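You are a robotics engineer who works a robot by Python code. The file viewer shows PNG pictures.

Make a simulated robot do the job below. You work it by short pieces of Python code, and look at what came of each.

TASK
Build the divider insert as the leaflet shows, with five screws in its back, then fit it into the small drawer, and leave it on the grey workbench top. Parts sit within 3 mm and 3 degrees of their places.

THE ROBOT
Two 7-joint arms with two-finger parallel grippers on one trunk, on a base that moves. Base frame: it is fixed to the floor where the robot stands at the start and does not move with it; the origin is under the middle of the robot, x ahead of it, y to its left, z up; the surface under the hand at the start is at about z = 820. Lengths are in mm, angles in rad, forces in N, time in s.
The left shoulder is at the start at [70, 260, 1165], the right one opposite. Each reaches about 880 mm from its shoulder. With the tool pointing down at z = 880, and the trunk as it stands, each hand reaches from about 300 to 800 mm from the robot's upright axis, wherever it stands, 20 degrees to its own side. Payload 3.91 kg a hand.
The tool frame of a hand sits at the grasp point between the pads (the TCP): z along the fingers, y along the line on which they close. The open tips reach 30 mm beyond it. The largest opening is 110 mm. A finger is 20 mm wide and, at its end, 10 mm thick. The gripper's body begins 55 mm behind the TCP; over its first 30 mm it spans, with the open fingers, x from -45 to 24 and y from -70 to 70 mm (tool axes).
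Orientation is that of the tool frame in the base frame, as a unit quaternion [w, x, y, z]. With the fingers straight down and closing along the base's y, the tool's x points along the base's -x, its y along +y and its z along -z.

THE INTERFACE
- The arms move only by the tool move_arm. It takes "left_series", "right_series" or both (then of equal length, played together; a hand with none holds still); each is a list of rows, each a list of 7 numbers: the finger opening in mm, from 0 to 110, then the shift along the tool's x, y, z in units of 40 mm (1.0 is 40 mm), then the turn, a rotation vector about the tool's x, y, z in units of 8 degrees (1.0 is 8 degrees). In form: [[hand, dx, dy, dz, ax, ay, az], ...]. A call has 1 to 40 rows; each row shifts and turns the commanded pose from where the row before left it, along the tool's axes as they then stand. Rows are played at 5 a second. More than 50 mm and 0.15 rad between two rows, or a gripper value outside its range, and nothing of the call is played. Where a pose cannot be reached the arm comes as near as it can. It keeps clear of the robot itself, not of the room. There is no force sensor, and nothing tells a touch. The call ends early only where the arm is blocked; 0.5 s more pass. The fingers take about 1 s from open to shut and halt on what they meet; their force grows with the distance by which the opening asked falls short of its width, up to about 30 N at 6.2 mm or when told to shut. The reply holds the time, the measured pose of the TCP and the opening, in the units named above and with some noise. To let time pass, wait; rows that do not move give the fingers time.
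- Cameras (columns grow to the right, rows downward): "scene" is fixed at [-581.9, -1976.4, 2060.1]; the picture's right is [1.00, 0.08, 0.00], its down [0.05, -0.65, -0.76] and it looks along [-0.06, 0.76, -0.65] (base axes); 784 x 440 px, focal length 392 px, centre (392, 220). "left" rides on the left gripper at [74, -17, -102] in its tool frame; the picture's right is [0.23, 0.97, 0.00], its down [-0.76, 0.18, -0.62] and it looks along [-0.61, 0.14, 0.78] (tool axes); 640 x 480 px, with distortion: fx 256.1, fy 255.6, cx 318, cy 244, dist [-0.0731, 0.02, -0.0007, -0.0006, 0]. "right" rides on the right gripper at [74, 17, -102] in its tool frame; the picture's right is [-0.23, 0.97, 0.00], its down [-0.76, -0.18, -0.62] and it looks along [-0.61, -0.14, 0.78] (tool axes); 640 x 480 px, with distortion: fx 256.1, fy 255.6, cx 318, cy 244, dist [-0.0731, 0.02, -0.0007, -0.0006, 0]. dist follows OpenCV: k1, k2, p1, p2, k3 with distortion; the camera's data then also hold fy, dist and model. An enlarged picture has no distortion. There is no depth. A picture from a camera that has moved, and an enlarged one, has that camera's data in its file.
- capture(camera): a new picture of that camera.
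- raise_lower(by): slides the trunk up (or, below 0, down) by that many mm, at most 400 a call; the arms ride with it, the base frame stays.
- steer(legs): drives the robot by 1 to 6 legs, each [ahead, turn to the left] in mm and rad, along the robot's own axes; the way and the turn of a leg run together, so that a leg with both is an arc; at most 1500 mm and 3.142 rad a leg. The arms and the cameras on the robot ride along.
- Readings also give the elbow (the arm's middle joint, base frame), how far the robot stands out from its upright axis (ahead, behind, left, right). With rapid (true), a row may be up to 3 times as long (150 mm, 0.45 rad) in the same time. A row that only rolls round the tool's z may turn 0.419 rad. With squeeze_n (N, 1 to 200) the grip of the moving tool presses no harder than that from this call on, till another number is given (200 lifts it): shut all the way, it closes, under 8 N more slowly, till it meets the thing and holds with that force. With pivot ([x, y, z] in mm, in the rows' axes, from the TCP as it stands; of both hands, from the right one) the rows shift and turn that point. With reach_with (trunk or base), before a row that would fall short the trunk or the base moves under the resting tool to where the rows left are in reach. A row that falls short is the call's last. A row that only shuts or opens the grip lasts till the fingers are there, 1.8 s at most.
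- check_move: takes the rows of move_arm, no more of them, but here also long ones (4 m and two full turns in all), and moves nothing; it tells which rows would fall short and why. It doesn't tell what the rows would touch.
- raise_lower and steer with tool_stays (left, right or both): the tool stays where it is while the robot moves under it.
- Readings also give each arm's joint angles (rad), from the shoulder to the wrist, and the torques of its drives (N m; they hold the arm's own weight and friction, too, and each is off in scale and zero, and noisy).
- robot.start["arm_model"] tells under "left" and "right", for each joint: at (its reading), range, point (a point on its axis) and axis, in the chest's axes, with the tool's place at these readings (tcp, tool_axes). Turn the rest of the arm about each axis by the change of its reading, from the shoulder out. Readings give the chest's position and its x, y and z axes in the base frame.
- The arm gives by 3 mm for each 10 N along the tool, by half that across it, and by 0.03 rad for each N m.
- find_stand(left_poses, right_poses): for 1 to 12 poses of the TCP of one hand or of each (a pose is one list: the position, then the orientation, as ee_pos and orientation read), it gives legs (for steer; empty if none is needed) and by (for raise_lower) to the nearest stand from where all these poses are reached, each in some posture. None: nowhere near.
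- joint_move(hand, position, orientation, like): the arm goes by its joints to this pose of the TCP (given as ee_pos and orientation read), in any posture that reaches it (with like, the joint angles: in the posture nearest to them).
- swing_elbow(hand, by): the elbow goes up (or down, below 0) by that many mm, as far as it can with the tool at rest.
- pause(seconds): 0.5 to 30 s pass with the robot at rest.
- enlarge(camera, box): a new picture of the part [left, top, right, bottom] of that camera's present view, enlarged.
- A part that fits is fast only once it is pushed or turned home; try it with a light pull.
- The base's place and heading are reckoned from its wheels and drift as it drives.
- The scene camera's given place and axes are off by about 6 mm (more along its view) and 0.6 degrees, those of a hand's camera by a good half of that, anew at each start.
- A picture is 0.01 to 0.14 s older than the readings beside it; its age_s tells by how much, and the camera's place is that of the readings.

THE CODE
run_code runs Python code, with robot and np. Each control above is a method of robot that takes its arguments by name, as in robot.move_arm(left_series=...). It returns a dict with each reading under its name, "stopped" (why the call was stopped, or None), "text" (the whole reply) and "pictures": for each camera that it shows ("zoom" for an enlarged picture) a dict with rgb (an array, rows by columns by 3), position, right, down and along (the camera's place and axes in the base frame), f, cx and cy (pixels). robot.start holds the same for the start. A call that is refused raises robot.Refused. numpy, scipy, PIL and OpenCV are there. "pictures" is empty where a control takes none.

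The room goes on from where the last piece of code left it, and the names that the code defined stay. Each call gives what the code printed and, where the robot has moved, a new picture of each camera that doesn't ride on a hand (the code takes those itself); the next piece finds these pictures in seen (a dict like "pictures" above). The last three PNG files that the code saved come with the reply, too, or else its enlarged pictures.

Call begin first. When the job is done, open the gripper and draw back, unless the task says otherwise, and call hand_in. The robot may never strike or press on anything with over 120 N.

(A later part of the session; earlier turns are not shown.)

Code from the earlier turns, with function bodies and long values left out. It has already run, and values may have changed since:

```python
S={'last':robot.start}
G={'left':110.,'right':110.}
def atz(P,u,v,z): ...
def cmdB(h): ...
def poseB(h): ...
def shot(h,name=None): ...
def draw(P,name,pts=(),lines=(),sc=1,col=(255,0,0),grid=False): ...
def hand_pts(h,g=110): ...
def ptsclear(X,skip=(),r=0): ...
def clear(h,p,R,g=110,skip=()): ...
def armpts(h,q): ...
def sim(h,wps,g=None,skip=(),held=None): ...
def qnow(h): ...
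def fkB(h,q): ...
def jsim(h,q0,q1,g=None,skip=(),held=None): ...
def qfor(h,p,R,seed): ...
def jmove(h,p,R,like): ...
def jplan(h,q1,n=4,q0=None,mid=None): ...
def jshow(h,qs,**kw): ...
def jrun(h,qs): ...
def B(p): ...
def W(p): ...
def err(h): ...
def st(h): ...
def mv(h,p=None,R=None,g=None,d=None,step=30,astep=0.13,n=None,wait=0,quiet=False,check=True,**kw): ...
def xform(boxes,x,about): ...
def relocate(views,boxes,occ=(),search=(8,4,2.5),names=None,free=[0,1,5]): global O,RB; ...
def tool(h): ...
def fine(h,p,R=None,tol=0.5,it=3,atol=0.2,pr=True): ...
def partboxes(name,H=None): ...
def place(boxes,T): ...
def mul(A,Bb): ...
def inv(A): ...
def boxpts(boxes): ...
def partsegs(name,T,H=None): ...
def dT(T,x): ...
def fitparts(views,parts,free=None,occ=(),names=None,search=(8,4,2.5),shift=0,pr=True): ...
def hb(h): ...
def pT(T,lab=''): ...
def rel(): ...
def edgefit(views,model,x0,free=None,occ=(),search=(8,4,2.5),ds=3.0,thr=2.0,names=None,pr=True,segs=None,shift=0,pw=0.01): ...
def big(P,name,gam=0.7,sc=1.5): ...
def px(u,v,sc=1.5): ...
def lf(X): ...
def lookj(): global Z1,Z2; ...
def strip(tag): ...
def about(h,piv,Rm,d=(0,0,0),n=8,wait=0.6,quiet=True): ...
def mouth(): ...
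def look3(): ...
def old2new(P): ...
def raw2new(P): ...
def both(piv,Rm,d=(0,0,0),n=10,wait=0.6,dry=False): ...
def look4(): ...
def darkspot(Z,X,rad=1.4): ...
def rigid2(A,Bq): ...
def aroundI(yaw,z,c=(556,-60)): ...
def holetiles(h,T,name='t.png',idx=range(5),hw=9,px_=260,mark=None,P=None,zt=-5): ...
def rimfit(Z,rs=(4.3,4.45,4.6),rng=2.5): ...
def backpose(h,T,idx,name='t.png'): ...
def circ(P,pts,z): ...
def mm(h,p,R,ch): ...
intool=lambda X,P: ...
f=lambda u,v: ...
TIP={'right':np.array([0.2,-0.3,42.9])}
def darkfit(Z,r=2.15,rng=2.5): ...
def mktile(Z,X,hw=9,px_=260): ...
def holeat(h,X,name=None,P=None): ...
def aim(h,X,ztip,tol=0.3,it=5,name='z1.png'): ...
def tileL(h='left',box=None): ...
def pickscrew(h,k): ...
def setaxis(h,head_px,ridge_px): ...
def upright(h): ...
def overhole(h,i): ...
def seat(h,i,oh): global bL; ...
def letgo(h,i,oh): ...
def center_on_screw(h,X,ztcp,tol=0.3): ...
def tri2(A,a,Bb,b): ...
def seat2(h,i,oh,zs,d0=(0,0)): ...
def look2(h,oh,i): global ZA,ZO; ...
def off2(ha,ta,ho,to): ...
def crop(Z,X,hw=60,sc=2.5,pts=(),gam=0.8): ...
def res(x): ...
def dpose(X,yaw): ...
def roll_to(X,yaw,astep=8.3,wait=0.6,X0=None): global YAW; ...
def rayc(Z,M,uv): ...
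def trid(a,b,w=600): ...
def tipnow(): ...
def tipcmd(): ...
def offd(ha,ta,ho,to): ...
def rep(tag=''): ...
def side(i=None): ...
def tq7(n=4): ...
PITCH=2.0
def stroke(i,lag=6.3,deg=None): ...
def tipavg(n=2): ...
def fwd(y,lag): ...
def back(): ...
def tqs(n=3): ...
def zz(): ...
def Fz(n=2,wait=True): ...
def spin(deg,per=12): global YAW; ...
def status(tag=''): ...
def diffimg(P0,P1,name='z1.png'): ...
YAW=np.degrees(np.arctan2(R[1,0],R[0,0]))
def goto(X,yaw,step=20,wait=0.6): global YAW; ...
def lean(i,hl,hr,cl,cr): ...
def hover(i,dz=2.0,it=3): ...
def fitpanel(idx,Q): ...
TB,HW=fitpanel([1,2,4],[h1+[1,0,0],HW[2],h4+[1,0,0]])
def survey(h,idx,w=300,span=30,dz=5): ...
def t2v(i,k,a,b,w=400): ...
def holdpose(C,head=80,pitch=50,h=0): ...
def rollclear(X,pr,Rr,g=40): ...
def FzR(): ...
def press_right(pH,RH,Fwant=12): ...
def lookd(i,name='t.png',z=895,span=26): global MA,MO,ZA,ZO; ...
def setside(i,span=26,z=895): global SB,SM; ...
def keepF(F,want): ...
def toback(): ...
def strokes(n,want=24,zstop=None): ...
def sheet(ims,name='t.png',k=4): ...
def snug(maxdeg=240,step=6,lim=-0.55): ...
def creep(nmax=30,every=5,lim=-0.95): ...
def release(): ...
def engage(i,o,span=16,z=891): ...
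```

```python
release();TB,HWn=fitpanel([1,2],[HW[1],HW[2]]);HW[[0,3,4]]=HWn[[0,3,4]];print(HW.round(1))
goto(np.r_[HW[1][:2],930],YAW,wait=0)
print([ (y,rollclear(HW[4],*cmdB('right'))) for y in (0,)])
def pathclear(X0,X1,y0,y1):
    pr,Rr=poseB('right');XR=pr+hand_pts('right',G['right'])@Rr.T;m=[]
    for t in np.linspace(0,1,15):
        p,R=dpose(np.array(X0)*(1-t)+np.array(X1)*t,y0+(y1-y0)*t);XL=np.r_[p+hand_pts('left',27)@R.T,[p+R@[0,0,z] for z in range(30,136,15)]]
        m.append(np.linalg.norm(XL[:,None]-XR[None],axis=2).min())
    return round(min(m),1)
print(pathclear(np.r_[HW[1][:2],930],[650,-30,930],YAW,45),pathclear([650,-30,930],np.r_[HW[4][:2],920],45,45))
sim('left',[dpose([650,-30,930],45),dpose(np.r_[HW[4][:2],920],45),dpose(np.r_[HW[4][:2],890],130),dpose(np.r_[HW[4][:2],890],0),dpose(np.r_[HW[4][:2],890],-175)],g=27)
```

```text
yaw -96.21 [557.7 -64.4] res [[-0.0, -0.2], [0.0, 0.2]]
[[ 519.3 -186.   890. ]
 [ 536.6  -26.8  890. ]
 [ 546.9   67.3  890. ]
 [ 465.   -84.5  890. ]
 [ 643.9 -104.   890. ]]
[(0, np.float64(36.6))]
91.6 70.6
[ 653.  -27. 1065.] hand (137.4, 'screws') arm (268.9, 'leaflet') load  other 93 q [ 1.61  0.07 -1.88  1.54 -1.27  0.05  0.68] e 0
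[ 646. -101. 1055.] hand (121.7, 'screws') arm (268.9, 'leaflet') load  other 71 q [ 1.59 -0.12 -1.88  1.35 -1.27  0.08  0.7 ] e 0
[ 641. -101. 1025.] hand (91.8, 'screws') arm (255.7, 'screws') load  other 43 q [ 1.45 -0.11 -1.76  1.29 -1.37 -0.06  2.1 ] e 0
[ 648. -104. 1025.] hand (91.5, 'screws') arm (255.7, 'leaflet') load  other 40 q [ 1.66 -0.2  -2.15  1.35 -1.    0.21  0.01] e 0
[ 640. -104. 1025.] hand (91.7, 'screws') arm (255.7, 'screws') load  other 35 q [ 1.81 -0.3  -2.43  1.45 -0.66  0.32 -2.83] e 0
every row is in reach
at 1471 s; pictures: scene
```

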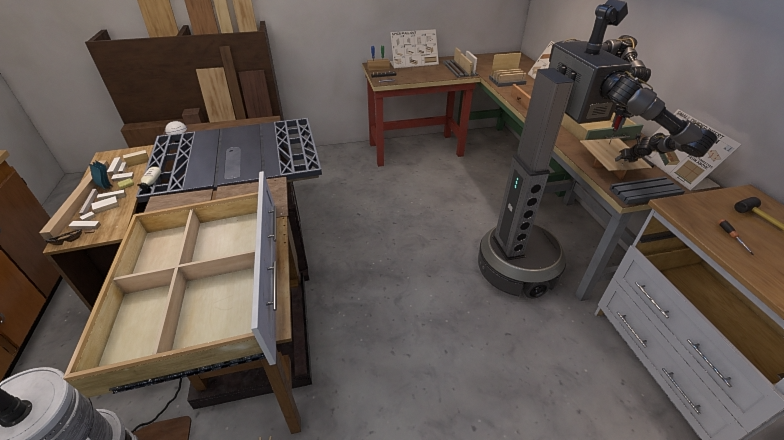

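```python
goto([650,-30,930],60,wait=0);goto(np.r_[HW[4][:2]+[0,-3],920],90);T0=tqs(4);lookd(4,span=30)
```

```text
tip [ 643.14 -106.95  918.48] err [-1.   1.1 -0.6]
at 1476 s; pictures: scene, t.png
```

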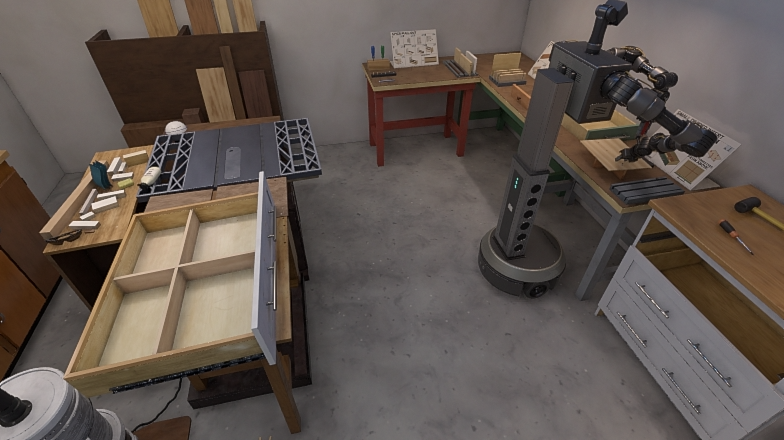

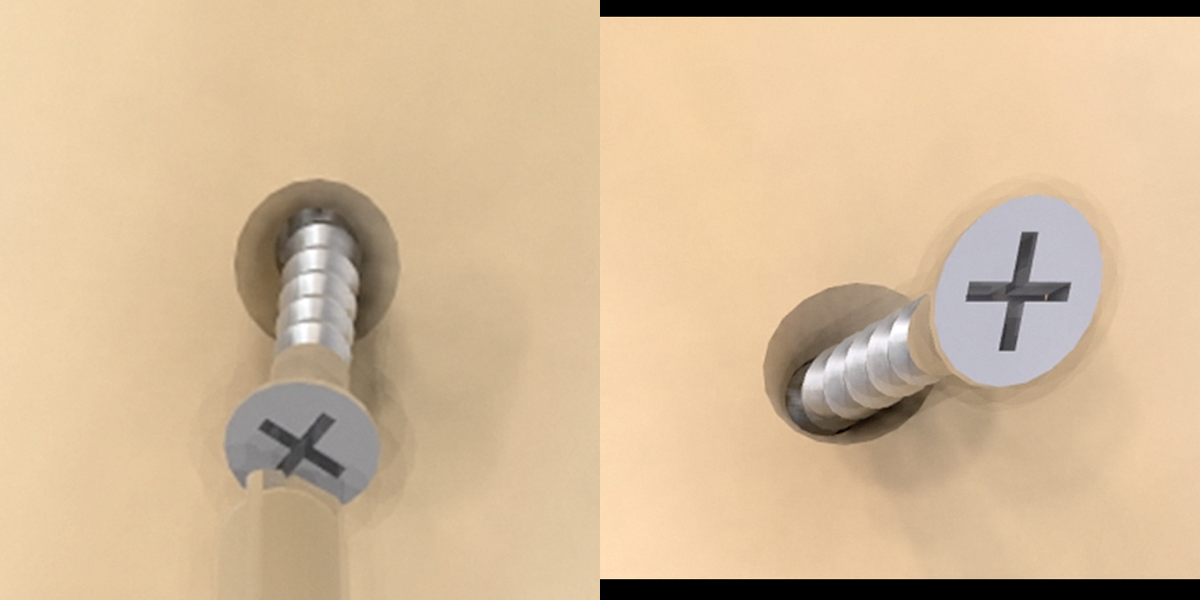

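```python
d=lean(4,(302,448),(1018,291),(317,260),(850,363))
spin(57.6,per=16);hover(4,3.0);lookd(4,span=26)
```

```text
head [ 645.19 -109.09  901.22] hole [ 644.69 -103.53  889.26] gap [ 0.44 -0.35  0.14] head-hole [ 0.43 -5.49 11.93]
tip [ 645.13 -109.26  904.12] err [-1.2  0.5 -2.5]
at 1482 s; pictures: scene, t.png
```

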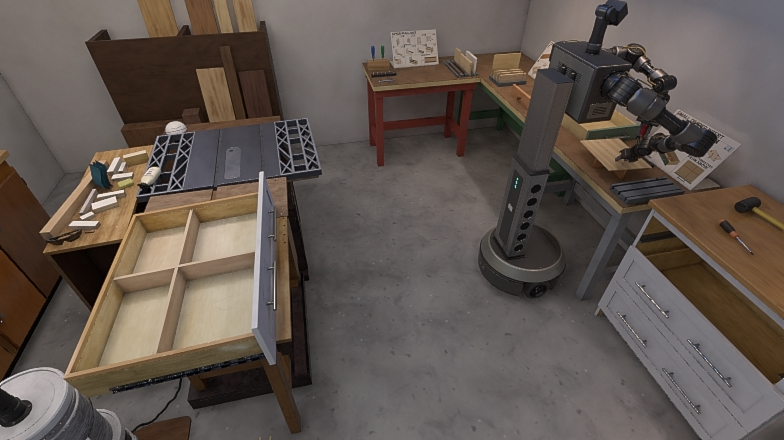

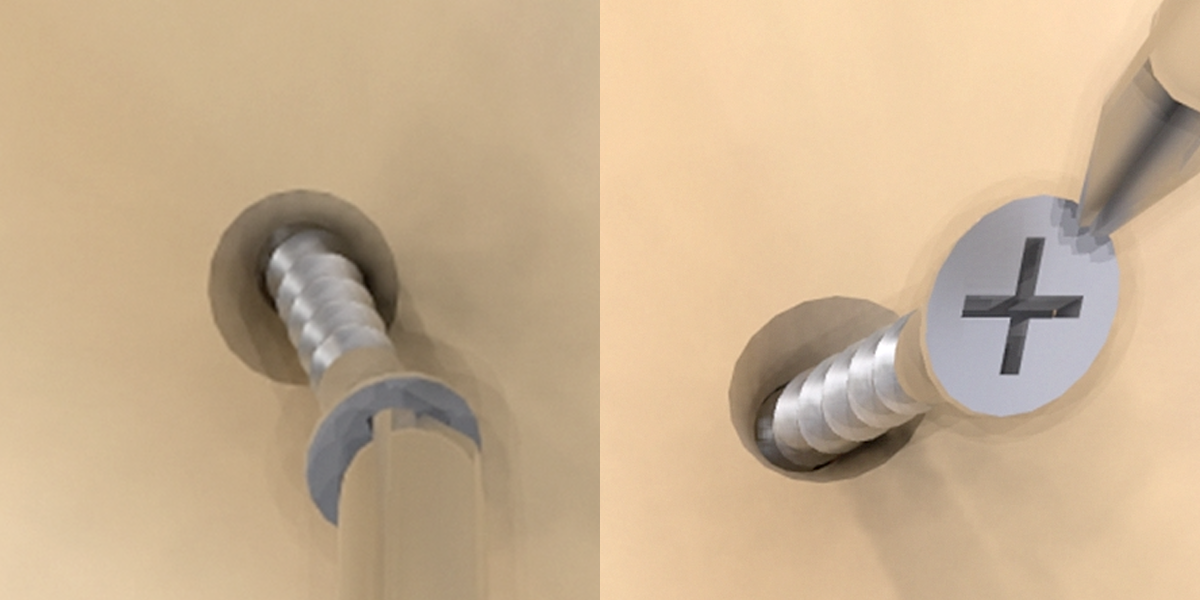

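```python
o=offd((394,457),(410,426),(1022,306),(1090,232))
mv('left',d=np.r_[-o[:2]+[0,-0.2],1.0-o[2]],n=1,wait=0.7,quiet=True);lookd(4,span=26)
```

```text
head [ 644.57 -109.53  901.93] tip-head [1.86 0.94 1.99] [1.96 0.8  2.  ] tip in tool [ -2.25   0.25 135.39]
tip [ 643.49 -109.95  903.84] err [-0.5 -0.3 -0.7]
at 1483 s; pictures: scene, t.png
```

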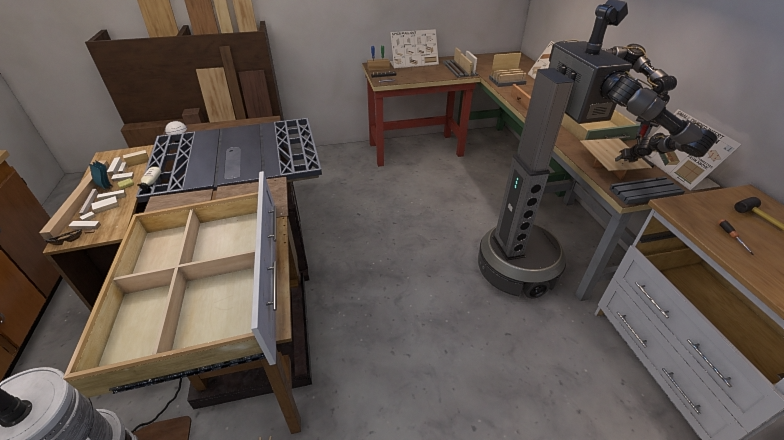

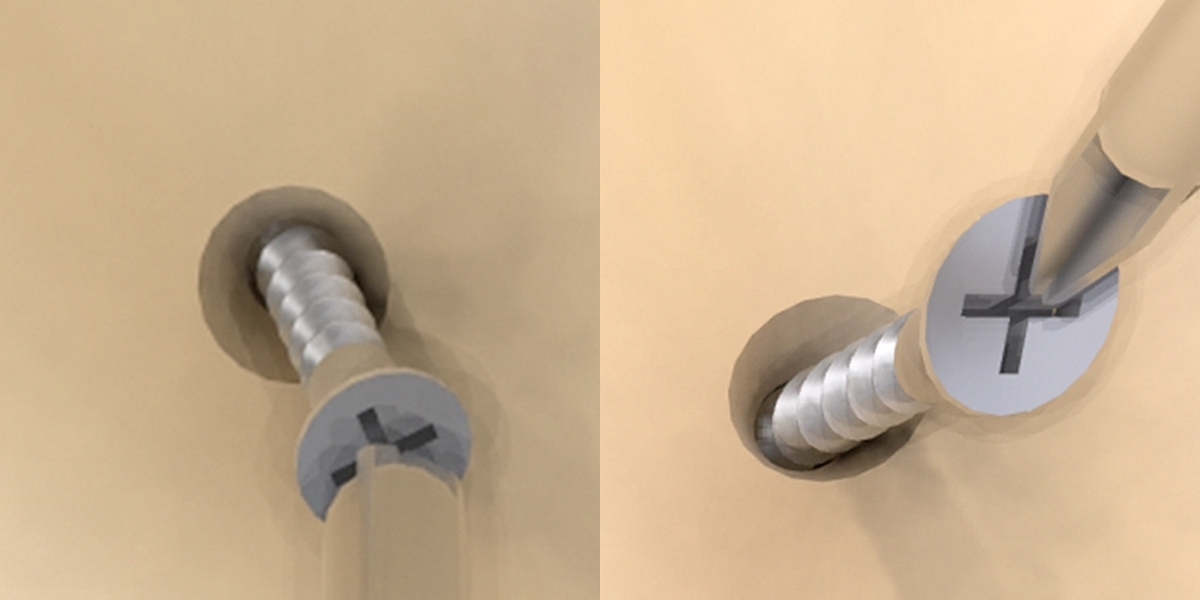

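```python
o=offd((385,453),(395,463),(1021,305),(1047,292))
setside(4,span=28,z=896)
mv('left',d=np.r_[-o[:2],-1.0-o[2]],n=2,wait=0.6,quiet=True);ims=[side()]
for k in range(3):
    mv('left',d=[0,1.3,0],n=2,wait=0.6,quiet=True);ims.append(side());print(tipnow().round(1))
sheet(ims,'t2.png');lookd(4)
```

```text
head [ 644.38 -109.17  901.86] tip-head [ 0.26 -0.35  1.08] [ 0.32 -0.42  1.08] tip in tool [ -2.5    0.37 136.1 ]
[ 642.8 -109.   901.3]
[ 643.  -108.4  902.1]
[ 643.1 -106.4  901.6]
tip [ 643.11 -106.43  901.58] err [-1.4  0.5 -2.7]
at 1488 s; pictures: scene, t2.png, t.png
```

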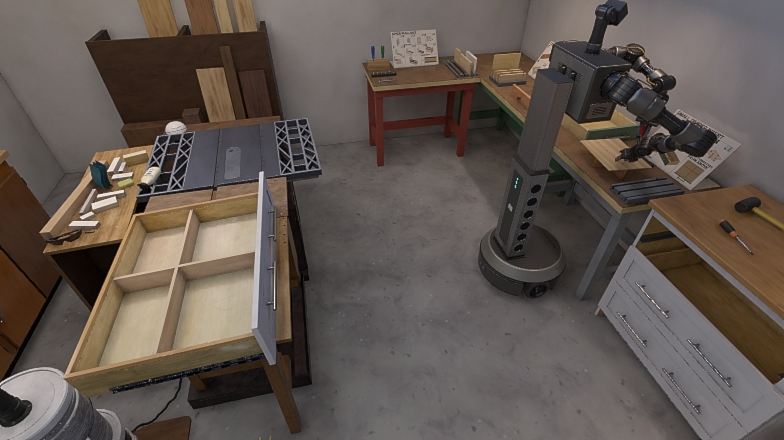

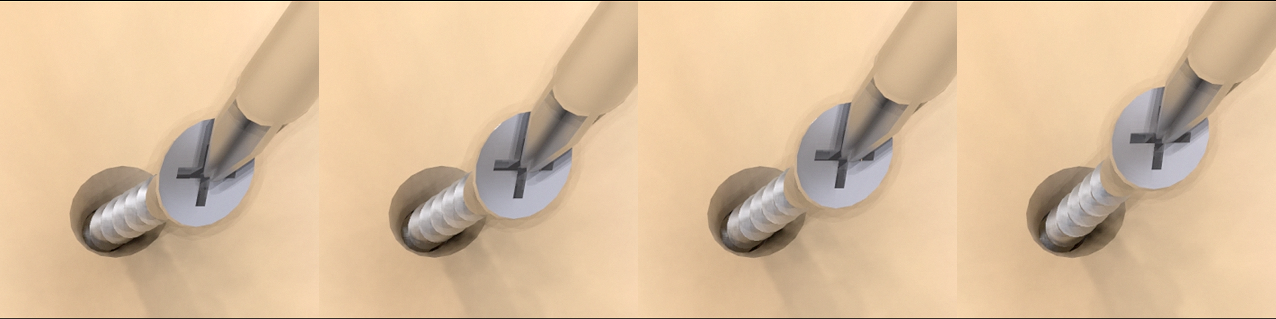

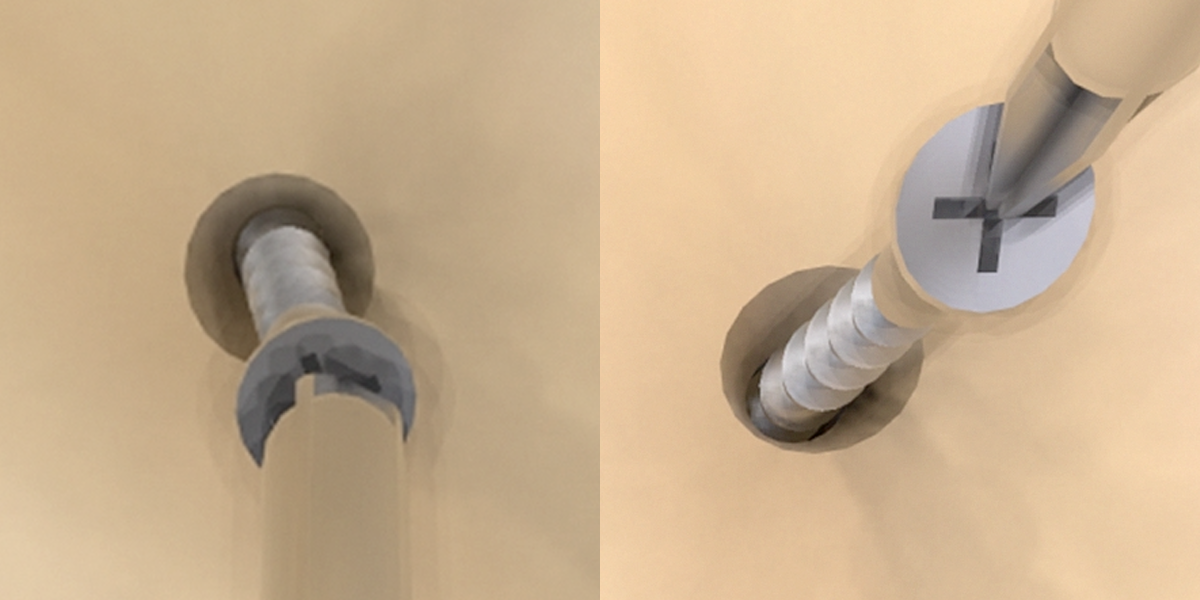

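```python
d=lean(4,(326,403),(995,208),(280,268),(821,359));ims=[side()]
for k in range(2):
    mv('left',d=np.r_[-d[:2]*0.5,-0.8],n=2,wait=0.6,quiet=True);ims.append(side());print(tipnow().round(1))
status();sheet(ims,'t2.png');lookd(4)
```

```text
head [ 644.27 -105.57  902.96] hole [ 644.04 -102.93  890.59] gap [ 0.25 -0.32  0.02] head-hole [ 0.26 -2.67 12.37]
[ 643.7 -104.8  900.8]
[ 643.5 -103.   899.8]
 yaw 32 tip [ 643.4 -102.9  899.9] tip-cmd [-0.2  0.5 -1.7] F 2.6 tq 0.0 rollerr 0.44
tip [ 643.43 -102.92  899.85] err [-0.4  0.3 -1.6]
at 1492 s; pictures: scene, t2.png, t.png
```

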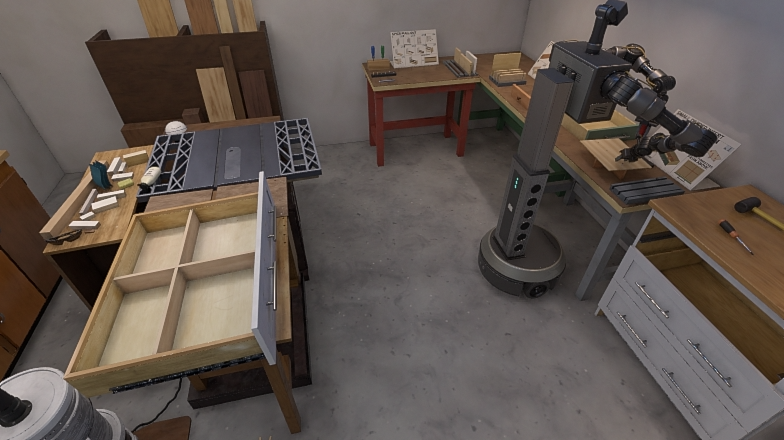

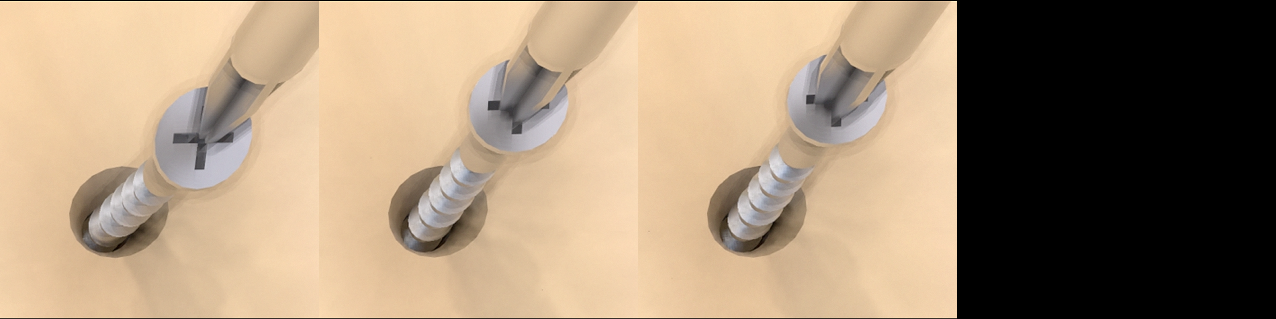

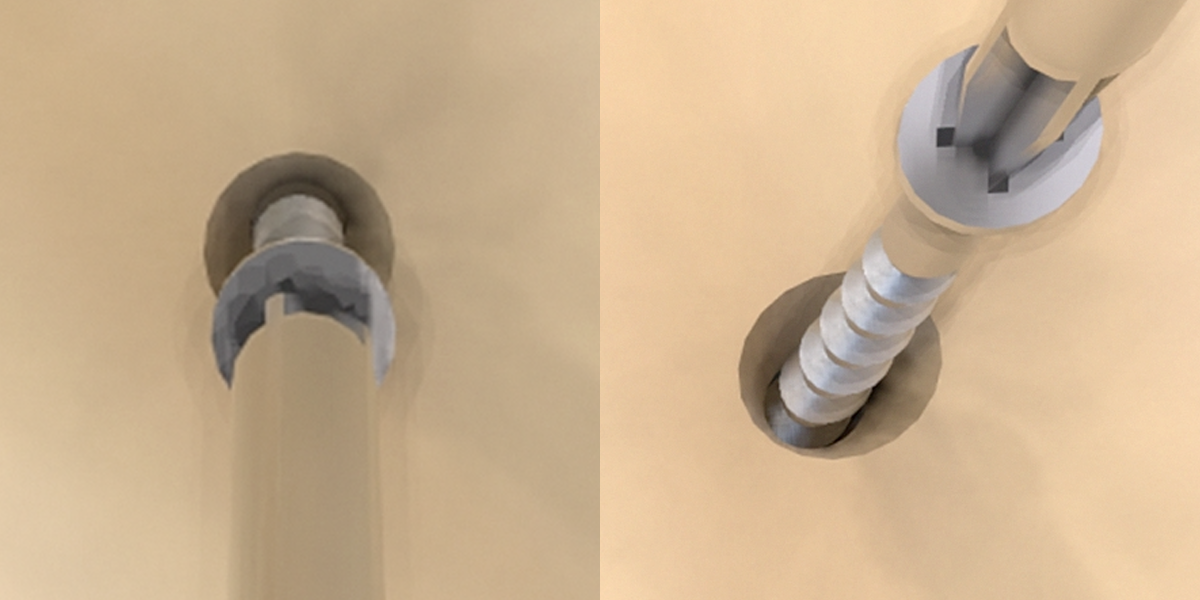

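```python
d=lean(4,(304,336),(1001,135),(300,247),(840,365));ims=[side()]
mv('left',d=np.r_[-d[:2],-3.2],n=4,quiet=True);status();ims.append(side())
spin(96,per=8);status();ims.append(side());spin(104,per=8);status();ims.append(side());sheet(ims)
```

```text
head [ 644.92 -102.26  902.95] hole [ 644.45 -102.49  889.8 ] gap [ 0.26 -0.32  0.02] head-hole [ 0.48  0.23 13.15]
 yaw 32 tip [ 643.2 -104.   899.6] tip-cmd [ 0.1 -0.3  1.3] F 9.8 tq 0.03 rollerr 0.44
 yaw -64 tip [ 644.  -103.1  899.1] tip-cmd [0.9 0.5 0.7] F 10.4 tq 0.01 rollerr 0.13
 yaw -168 tip [ 644.1 -103.4  899.1] tip-cmd [1.  0.3 0.7] F 14.4 tq -0.03 rollerr 0.01
at 1502 s; pictures: scene, t.png
```

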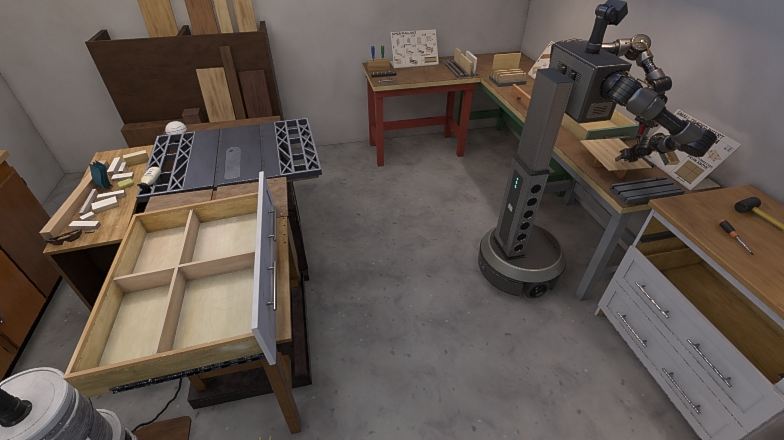

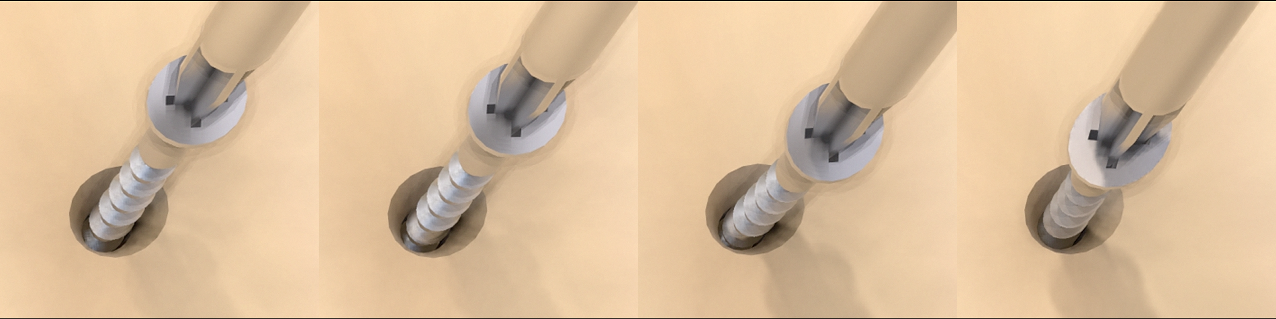

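```python
TIP['left']=np.array([-2.4,0.3,135.7]);lookd(4)
```

```text
tip [ 642.79 -103.46  898.57] err [ 0.6 -0.7  0.8]
at 1502 s; pictures: t.png
```

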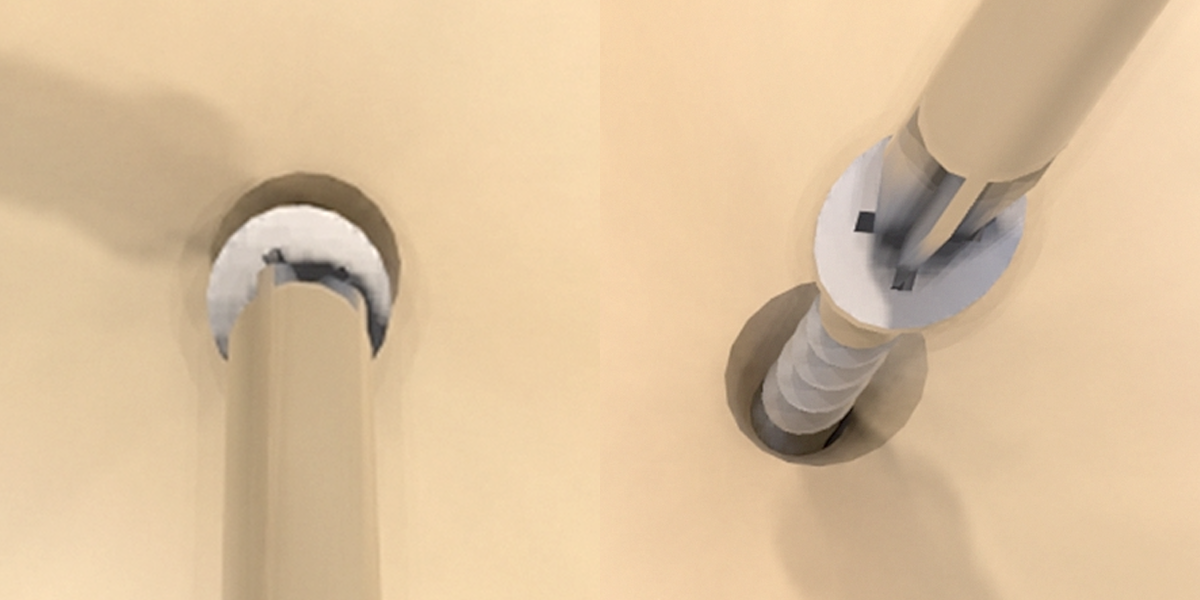

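```python
d=lean(4,(299,302),(920,229),(305,268),(826,372))
mv('left',d=np.r_[-d[:2]*1.0,0],n=3,wait=0.7,quiet=True);status();lookd(4)
```

```text
head [ 642.75 -103.38  901.02] hole [ 644.77 -102.08  889.39] gap [ 0.49 -0.53  0.07] head-hole [-2.01 -1.3  11.63]
 yaw -168 tip [ 643.7 -103.3  898.7] tip-cmd [-0.1 -0.9  0.8] F 11.6 tq -0.0 rollerr -0.1
tip [ 643.74 -103.32  898.69] err [1.5 0.6 1.5]
at 1504 s; pictures: scene, t.png
```

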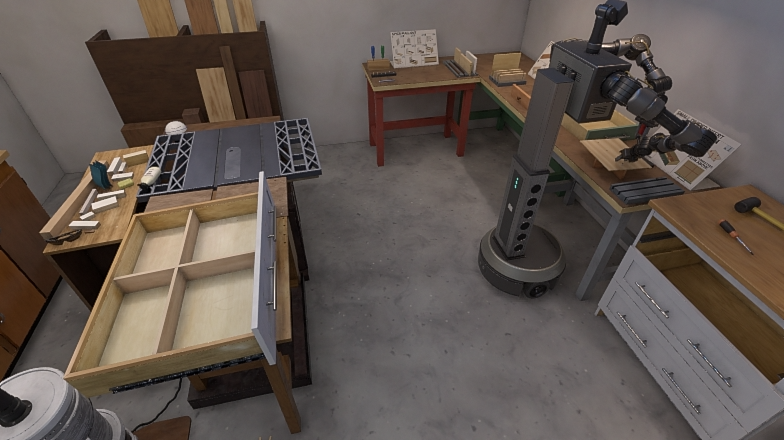

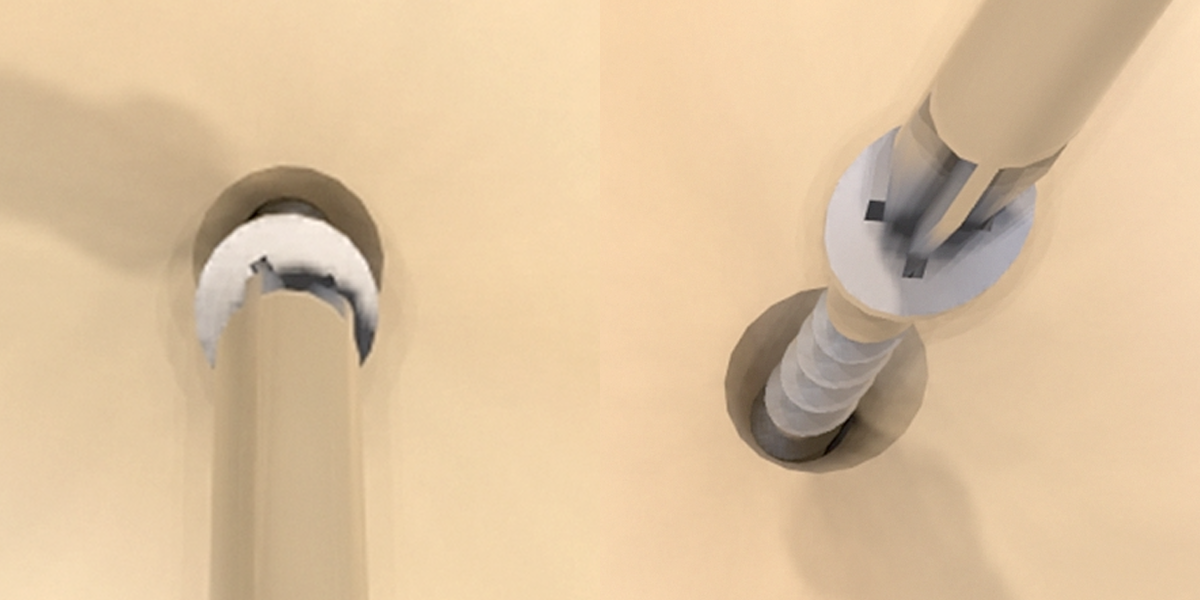

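```python
d=lean(4,(287,311),(930,218),(289,262),(826,380))
mv('left',d=np.r_[-d[:2]*0.8,0],n=2,wait=0.5,quiet=True);ims=[side()]
toback();status();ims.append(side());spin(144,per=8);status();ims.append(side());spin(144,per=8);status();ims.append(side());sheet(ims)
```

```text
head [ 643.5  -103.31  901.62] hole [ 644.98 -102.5   889.87] gap [ 0.8  -0.86  0.11] head-hole [-1.48 -0.81 11.75]
 yaw 120 tip [ 645.2 -102.1  898.9] tip-cmd [ 0.2 -0.3  1.1] F 13.1 tq -0.05 rollerr -0.02
 yaw -24 tip [ 643.5 -101.9  897.3] tip-cmd [-1.5 -0.1 -0.5] F 10.1 tq -0.15 rollerr 0.4
 yaw -168 tip [ 645.  -102.2  896.8] tip-cmd [-0.  -0.4 -1.1] F 12.5 tq -0.11 rollerr 0.23
at 1520 s; pictures: scene, t.png
```

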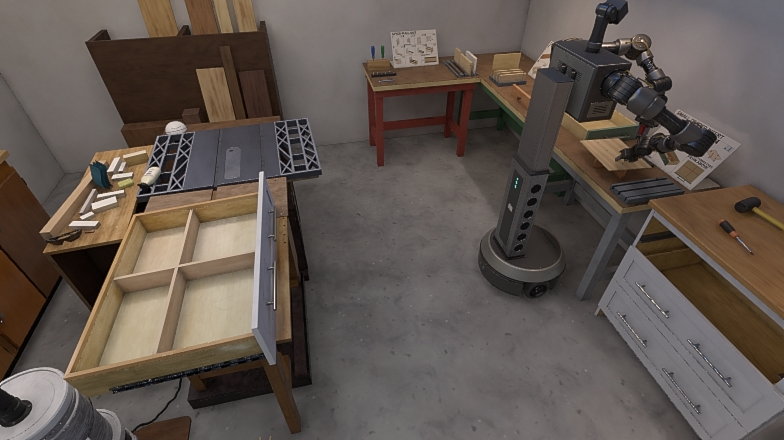

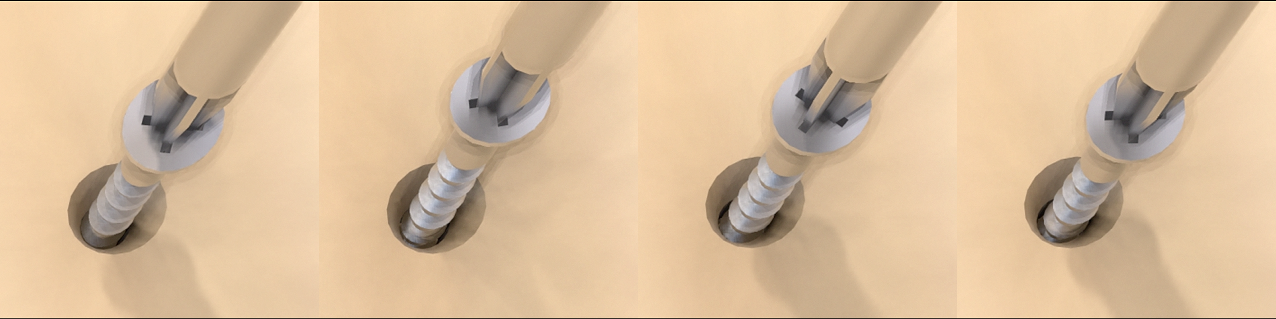

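```python
mv('left',d=[0,0,-3.2],n=4,quiet=True);sheet(strokes(4,want=32))
```

```text
yaw -168 tip [ 645.6 -101.9  897.1] tip-cmd [ 0.6 -0.1  2.4] F 17.1 tq -0.08 rollerr 0.01
 yaw -176 tip [ 645.4 -101.7  895.7] tip-cmd [0.4 0.1 4.2] F 21.6 tq -0.15 rollerr 0.03
 yaw -175 tip [ 646.4 -102.1  894.8] tip-cmd [ 1.5 -0.3  6.5] F 27.6 tq -0.24 rollerr 0.29
 yaw -175 tip [ 646.  -102.5  892.7] tip-cmd [ 1.  -0.7  5.8] F 25.0 tq -0.12 rollerr 0.42
 yaw -175 tip [ 646.3 -101.8  892.1] tip-cmd [1.3 0.  7.3] F 28.5 tq -0.18 rollerr 0.35
at 1569 s; pictures: scene, t.png
```

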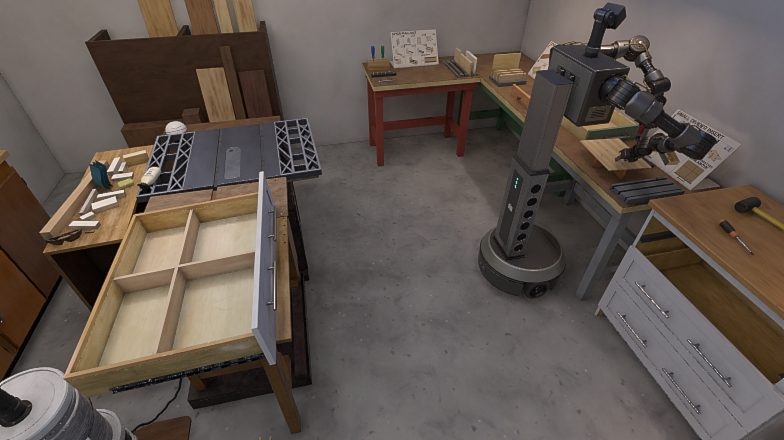

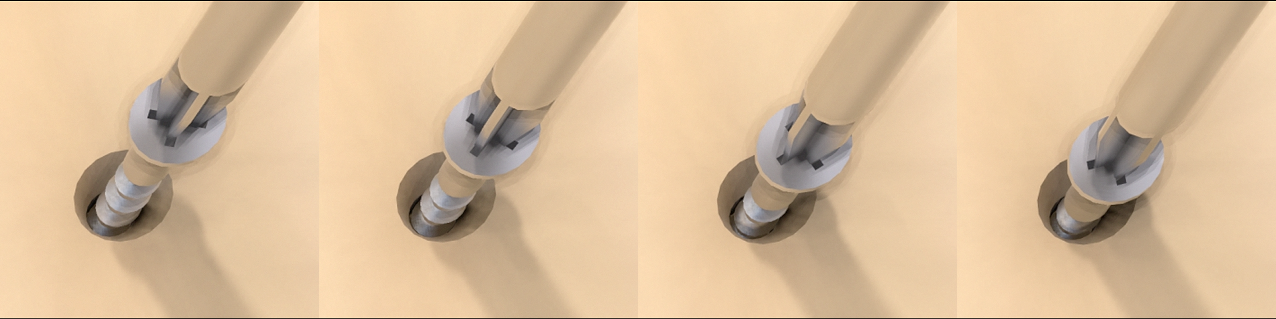

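```python
sheet(strokes(2,want=40));lookd(4,'t2.png',z=891,span=16)
```

```text
yaw -175 tip [ 646.2 -101.8  892.1] tip-cmd [1.2 0.  7.3] F 28.5 tq -0.2 rollerr 0.35
 yaw -174 tip [ 645.8 -102.6  889.9] tip-cmd [ 0.8 -0.8  8.3] F 32.7 tq -0.23 rollerr 0.37
 yaw -174 tip [ 646.3 -102.3  888.2] tip-cmd [ 1.3 -0.5  8.8] F 34.5 tq -0.26 rollerr 0.52
tip [ 646.29 -102.28  888.18] err [-0.5  0.4  9.5]
at 1593 s; pictures: scene, t.png, t2.png
```

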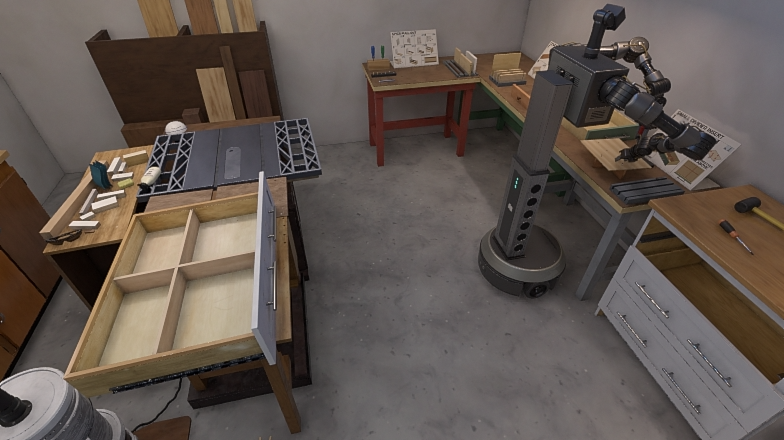

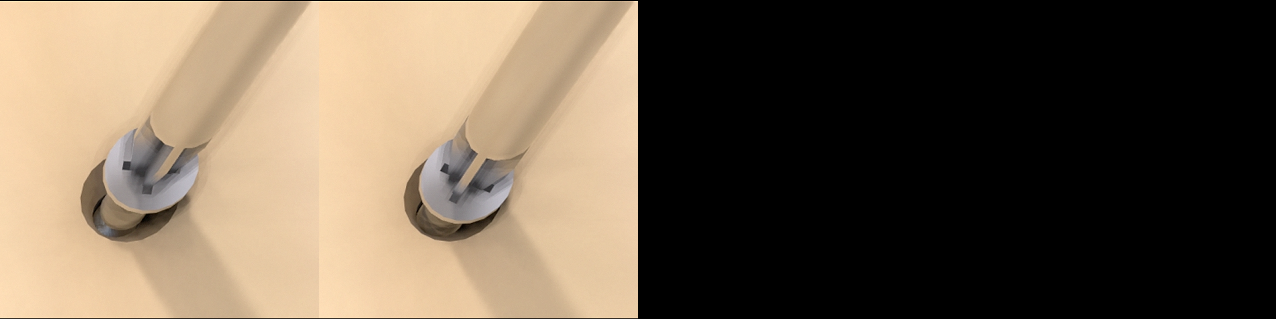

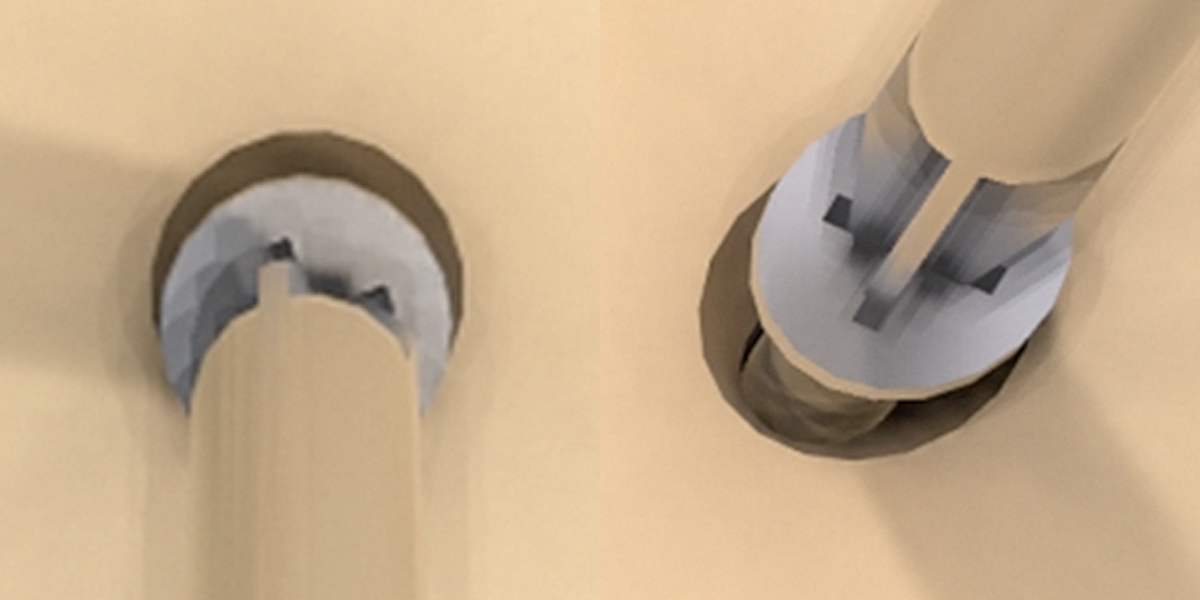

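```python
d=lean(4,(306,327),(913,246),(307,292),(865,307))
setside(4,span=16,z=891)
def finish(proud,want=40,F=None):
    F=Fz(2)[0];deg=8*int(max(0,(proud-0.55)/PITCH*360)/8);print('bulk',deg)
    toback();keepF(F,want)
    while deg>0:
        k=min(deg,8*int((YAW+178)/8),96)
        if k<=0: toback();continue
        spin(k,per=8);deg-=k;q=S['last']['left_joint torques'][6];print('  q',q)
    status()
finish(d[2],want=41);creep(40,every=8)
```

```text
head [ 645.08 -102.29  892.6 ] hole [ 644.91 -102.33  890.41] gap [ 0.31 -0.3   0.07] head-hole [0.19 0.02 2.19]
bulk 288
  q -0.25
  q -0.23
  q -0.29
 yaw -158 tip [ 645.9 -102.4  887.9] tip-cmd [ 0.9 -0.6  9.9] F 34.0 tq -0.26 rollerr 0.71
turned 200.79999999999984 [-0.21, -0.31, -0.33, -0.04, -0.15, -0.44, -0.4, -0.29, -0.34, -0.28, -0.37, -0.11, -0.41, -0.35, -0.37, -0.32, -0.35, -0.29, -0.36, -0.2, -0.45, -0.44, -0.35, -0.33, -0.38, -0.55, -0.55, -0.58, -0.76, -0.83, -0.84, -0.94, -0.89, -0.7, -0.88, -0.79, -0.82, -0.82, -0.64, -0.78]
 yaw -55 tip [ 644.5 -102.7  886.8] tip-cmd [-0.5 -0.9  8.9] F 33.2 tq -0.78 rollerr 1.63
at 1655 s; pictures: scene, t.png
```

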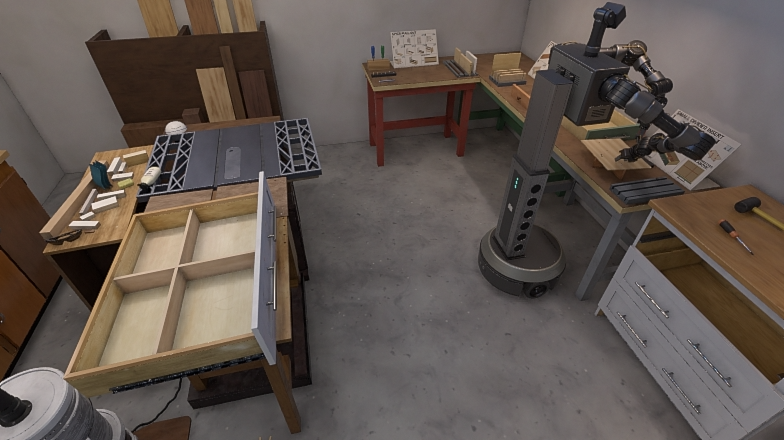

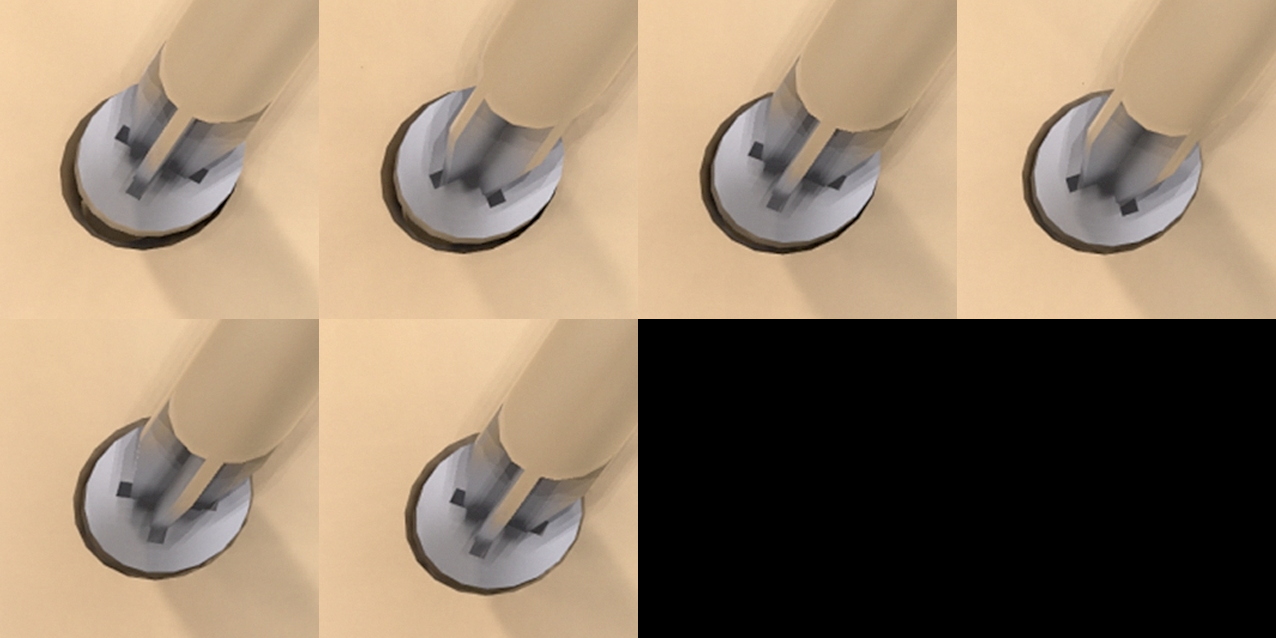

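```python
spin(-10,per=10);P=shot('right');draw(P,'z1.png',pts=list(HW),sc=1.5,col=(0,255,0));st('right')
```

```text
R B [ 532.1 -161.   918.7] x [0.13 0.75 0.65] z [ 0.113  0.639 -0.761] w 40.7 err [-0.9  0.6  5.9] [ 0.44 -0.05 -0.06] q [ 1.05  0.69 -1.88  1.95 -0.36 -0.32 -2.13]
at 1656 s; pictures: scene, z1.png
```

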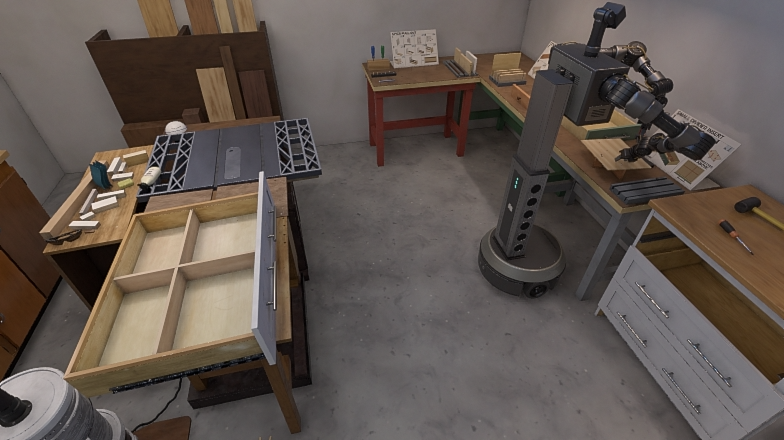

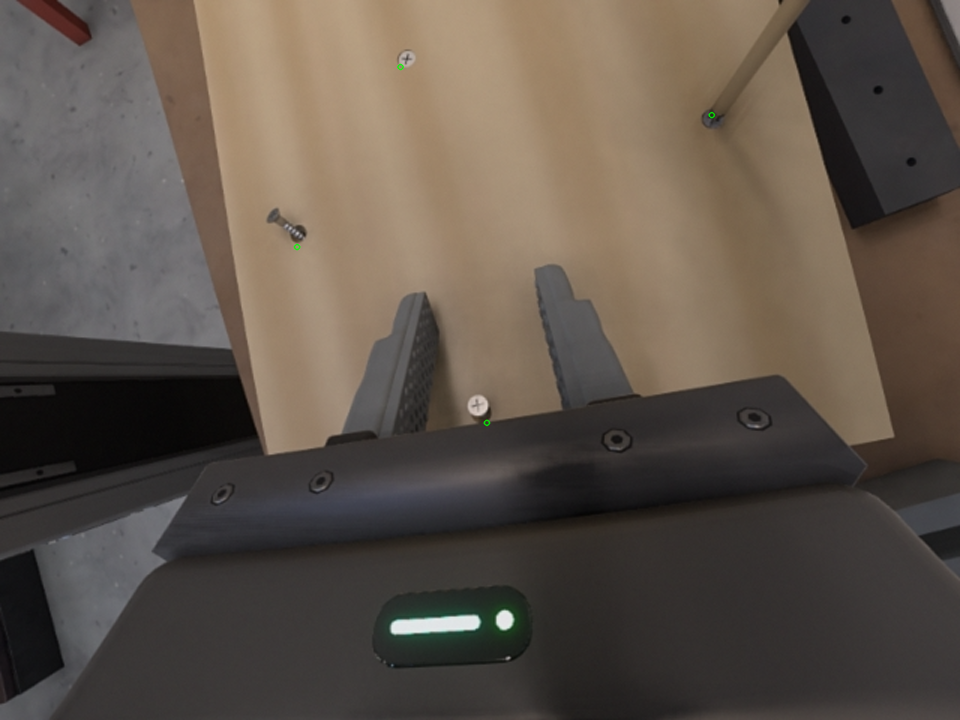

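```python
release();lookd(4,'t2.png',z=890,span=16)
P=shot('right');TB,HW=fitpanel([1,3,4],[atz(P,*px(406,59),890),atz(P,*px(298,233),890),atz(P,*px(710,119),890)]);print(HW.round(1))
print(rollclear(HW[3],*poseB('right')))
goto(np.r_[HW[4][:2],935],YAW,wait=0)
print(pathclear(np.r_[HW[4][:2],935],[600,0,935],YAW,60),pathclear([600,0,935],[465,-10,935],60,90),pathclear([465,-10,935],np.r_[HW[3][:2],920],90,90))
sim('left',[dpose([600,0,935],60),dpose([465,-10,935],90),dpose(np.r_[HW[3][:2],920],90),dpose(np.r_[HW[3][:2],890],130),dpose(np.r_[HW[3][:2],890],0),dpose(np.r_[HW[3][:2],890],-175)],g=27)
```

```text
tip [ 643.99 -101.82  906.58] err [-0.3 -0.8 -1. ]
yaw -97.91 [559.8 -61.5] res [[-0.2, 0.7], [-0.8, -0.2], [1.0, -0.5]]
[[ 517.8 -181.9  890. ]
 [ 539.8  -23.4  890. ]
 [ 552.9   70.7  890. ]
 [ 466.5  -78.8  890. ]
 [ 644.8 -103.6  890. ]]
31.6
65.8 122.5 69.7
[ 601.    2. 1071.] hand (136.2, 'screws') arm (279.7, 'leaflet') load  other 68 q [ 1.63  0.18 -1.79  1.84 -1.35 -0.    1.13] e 0
[ 465.   -8. 1071.] hand (142.8, 'screws') arm (306.6, 'screws') load  other 122 q [ 1.63  0.05 -1.8   2.3  -1.37 -0.11  2.23] e 0
[ 466.  -76. 1056.] hand (122.2, 'screws') arm (286.2, 'screws') load  other 73 q [ 1.59 -0.12 -1.8   2.09 -1.36 -0.1   2.2 ] e 0
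[ 465.  -77. 1026.] hand (91.6, 'screws') arm (256.2, 'screws') load  other 62 q [ 1.51 -0.12 -1.84  2.05 -1.37 -0.17  2.85] e 0
[ 469.  -79. 1026.] hand (91.6, 'screws') arm (256.3, 'screws') load  other 46 q [ 1.61 -0.15 -1.94  2.04 -1.22 -0.13  0.59] e 0
[ 464.  -79. 1026.] hand (91.5, 'screws') arm (256.3, 'screws') load  other 38 q [ 1.75 -0.22 -2.09  2.07 -0.99 -0.1  -2.41] e 0
at 1661 s; pictures: scene, t2.png
```

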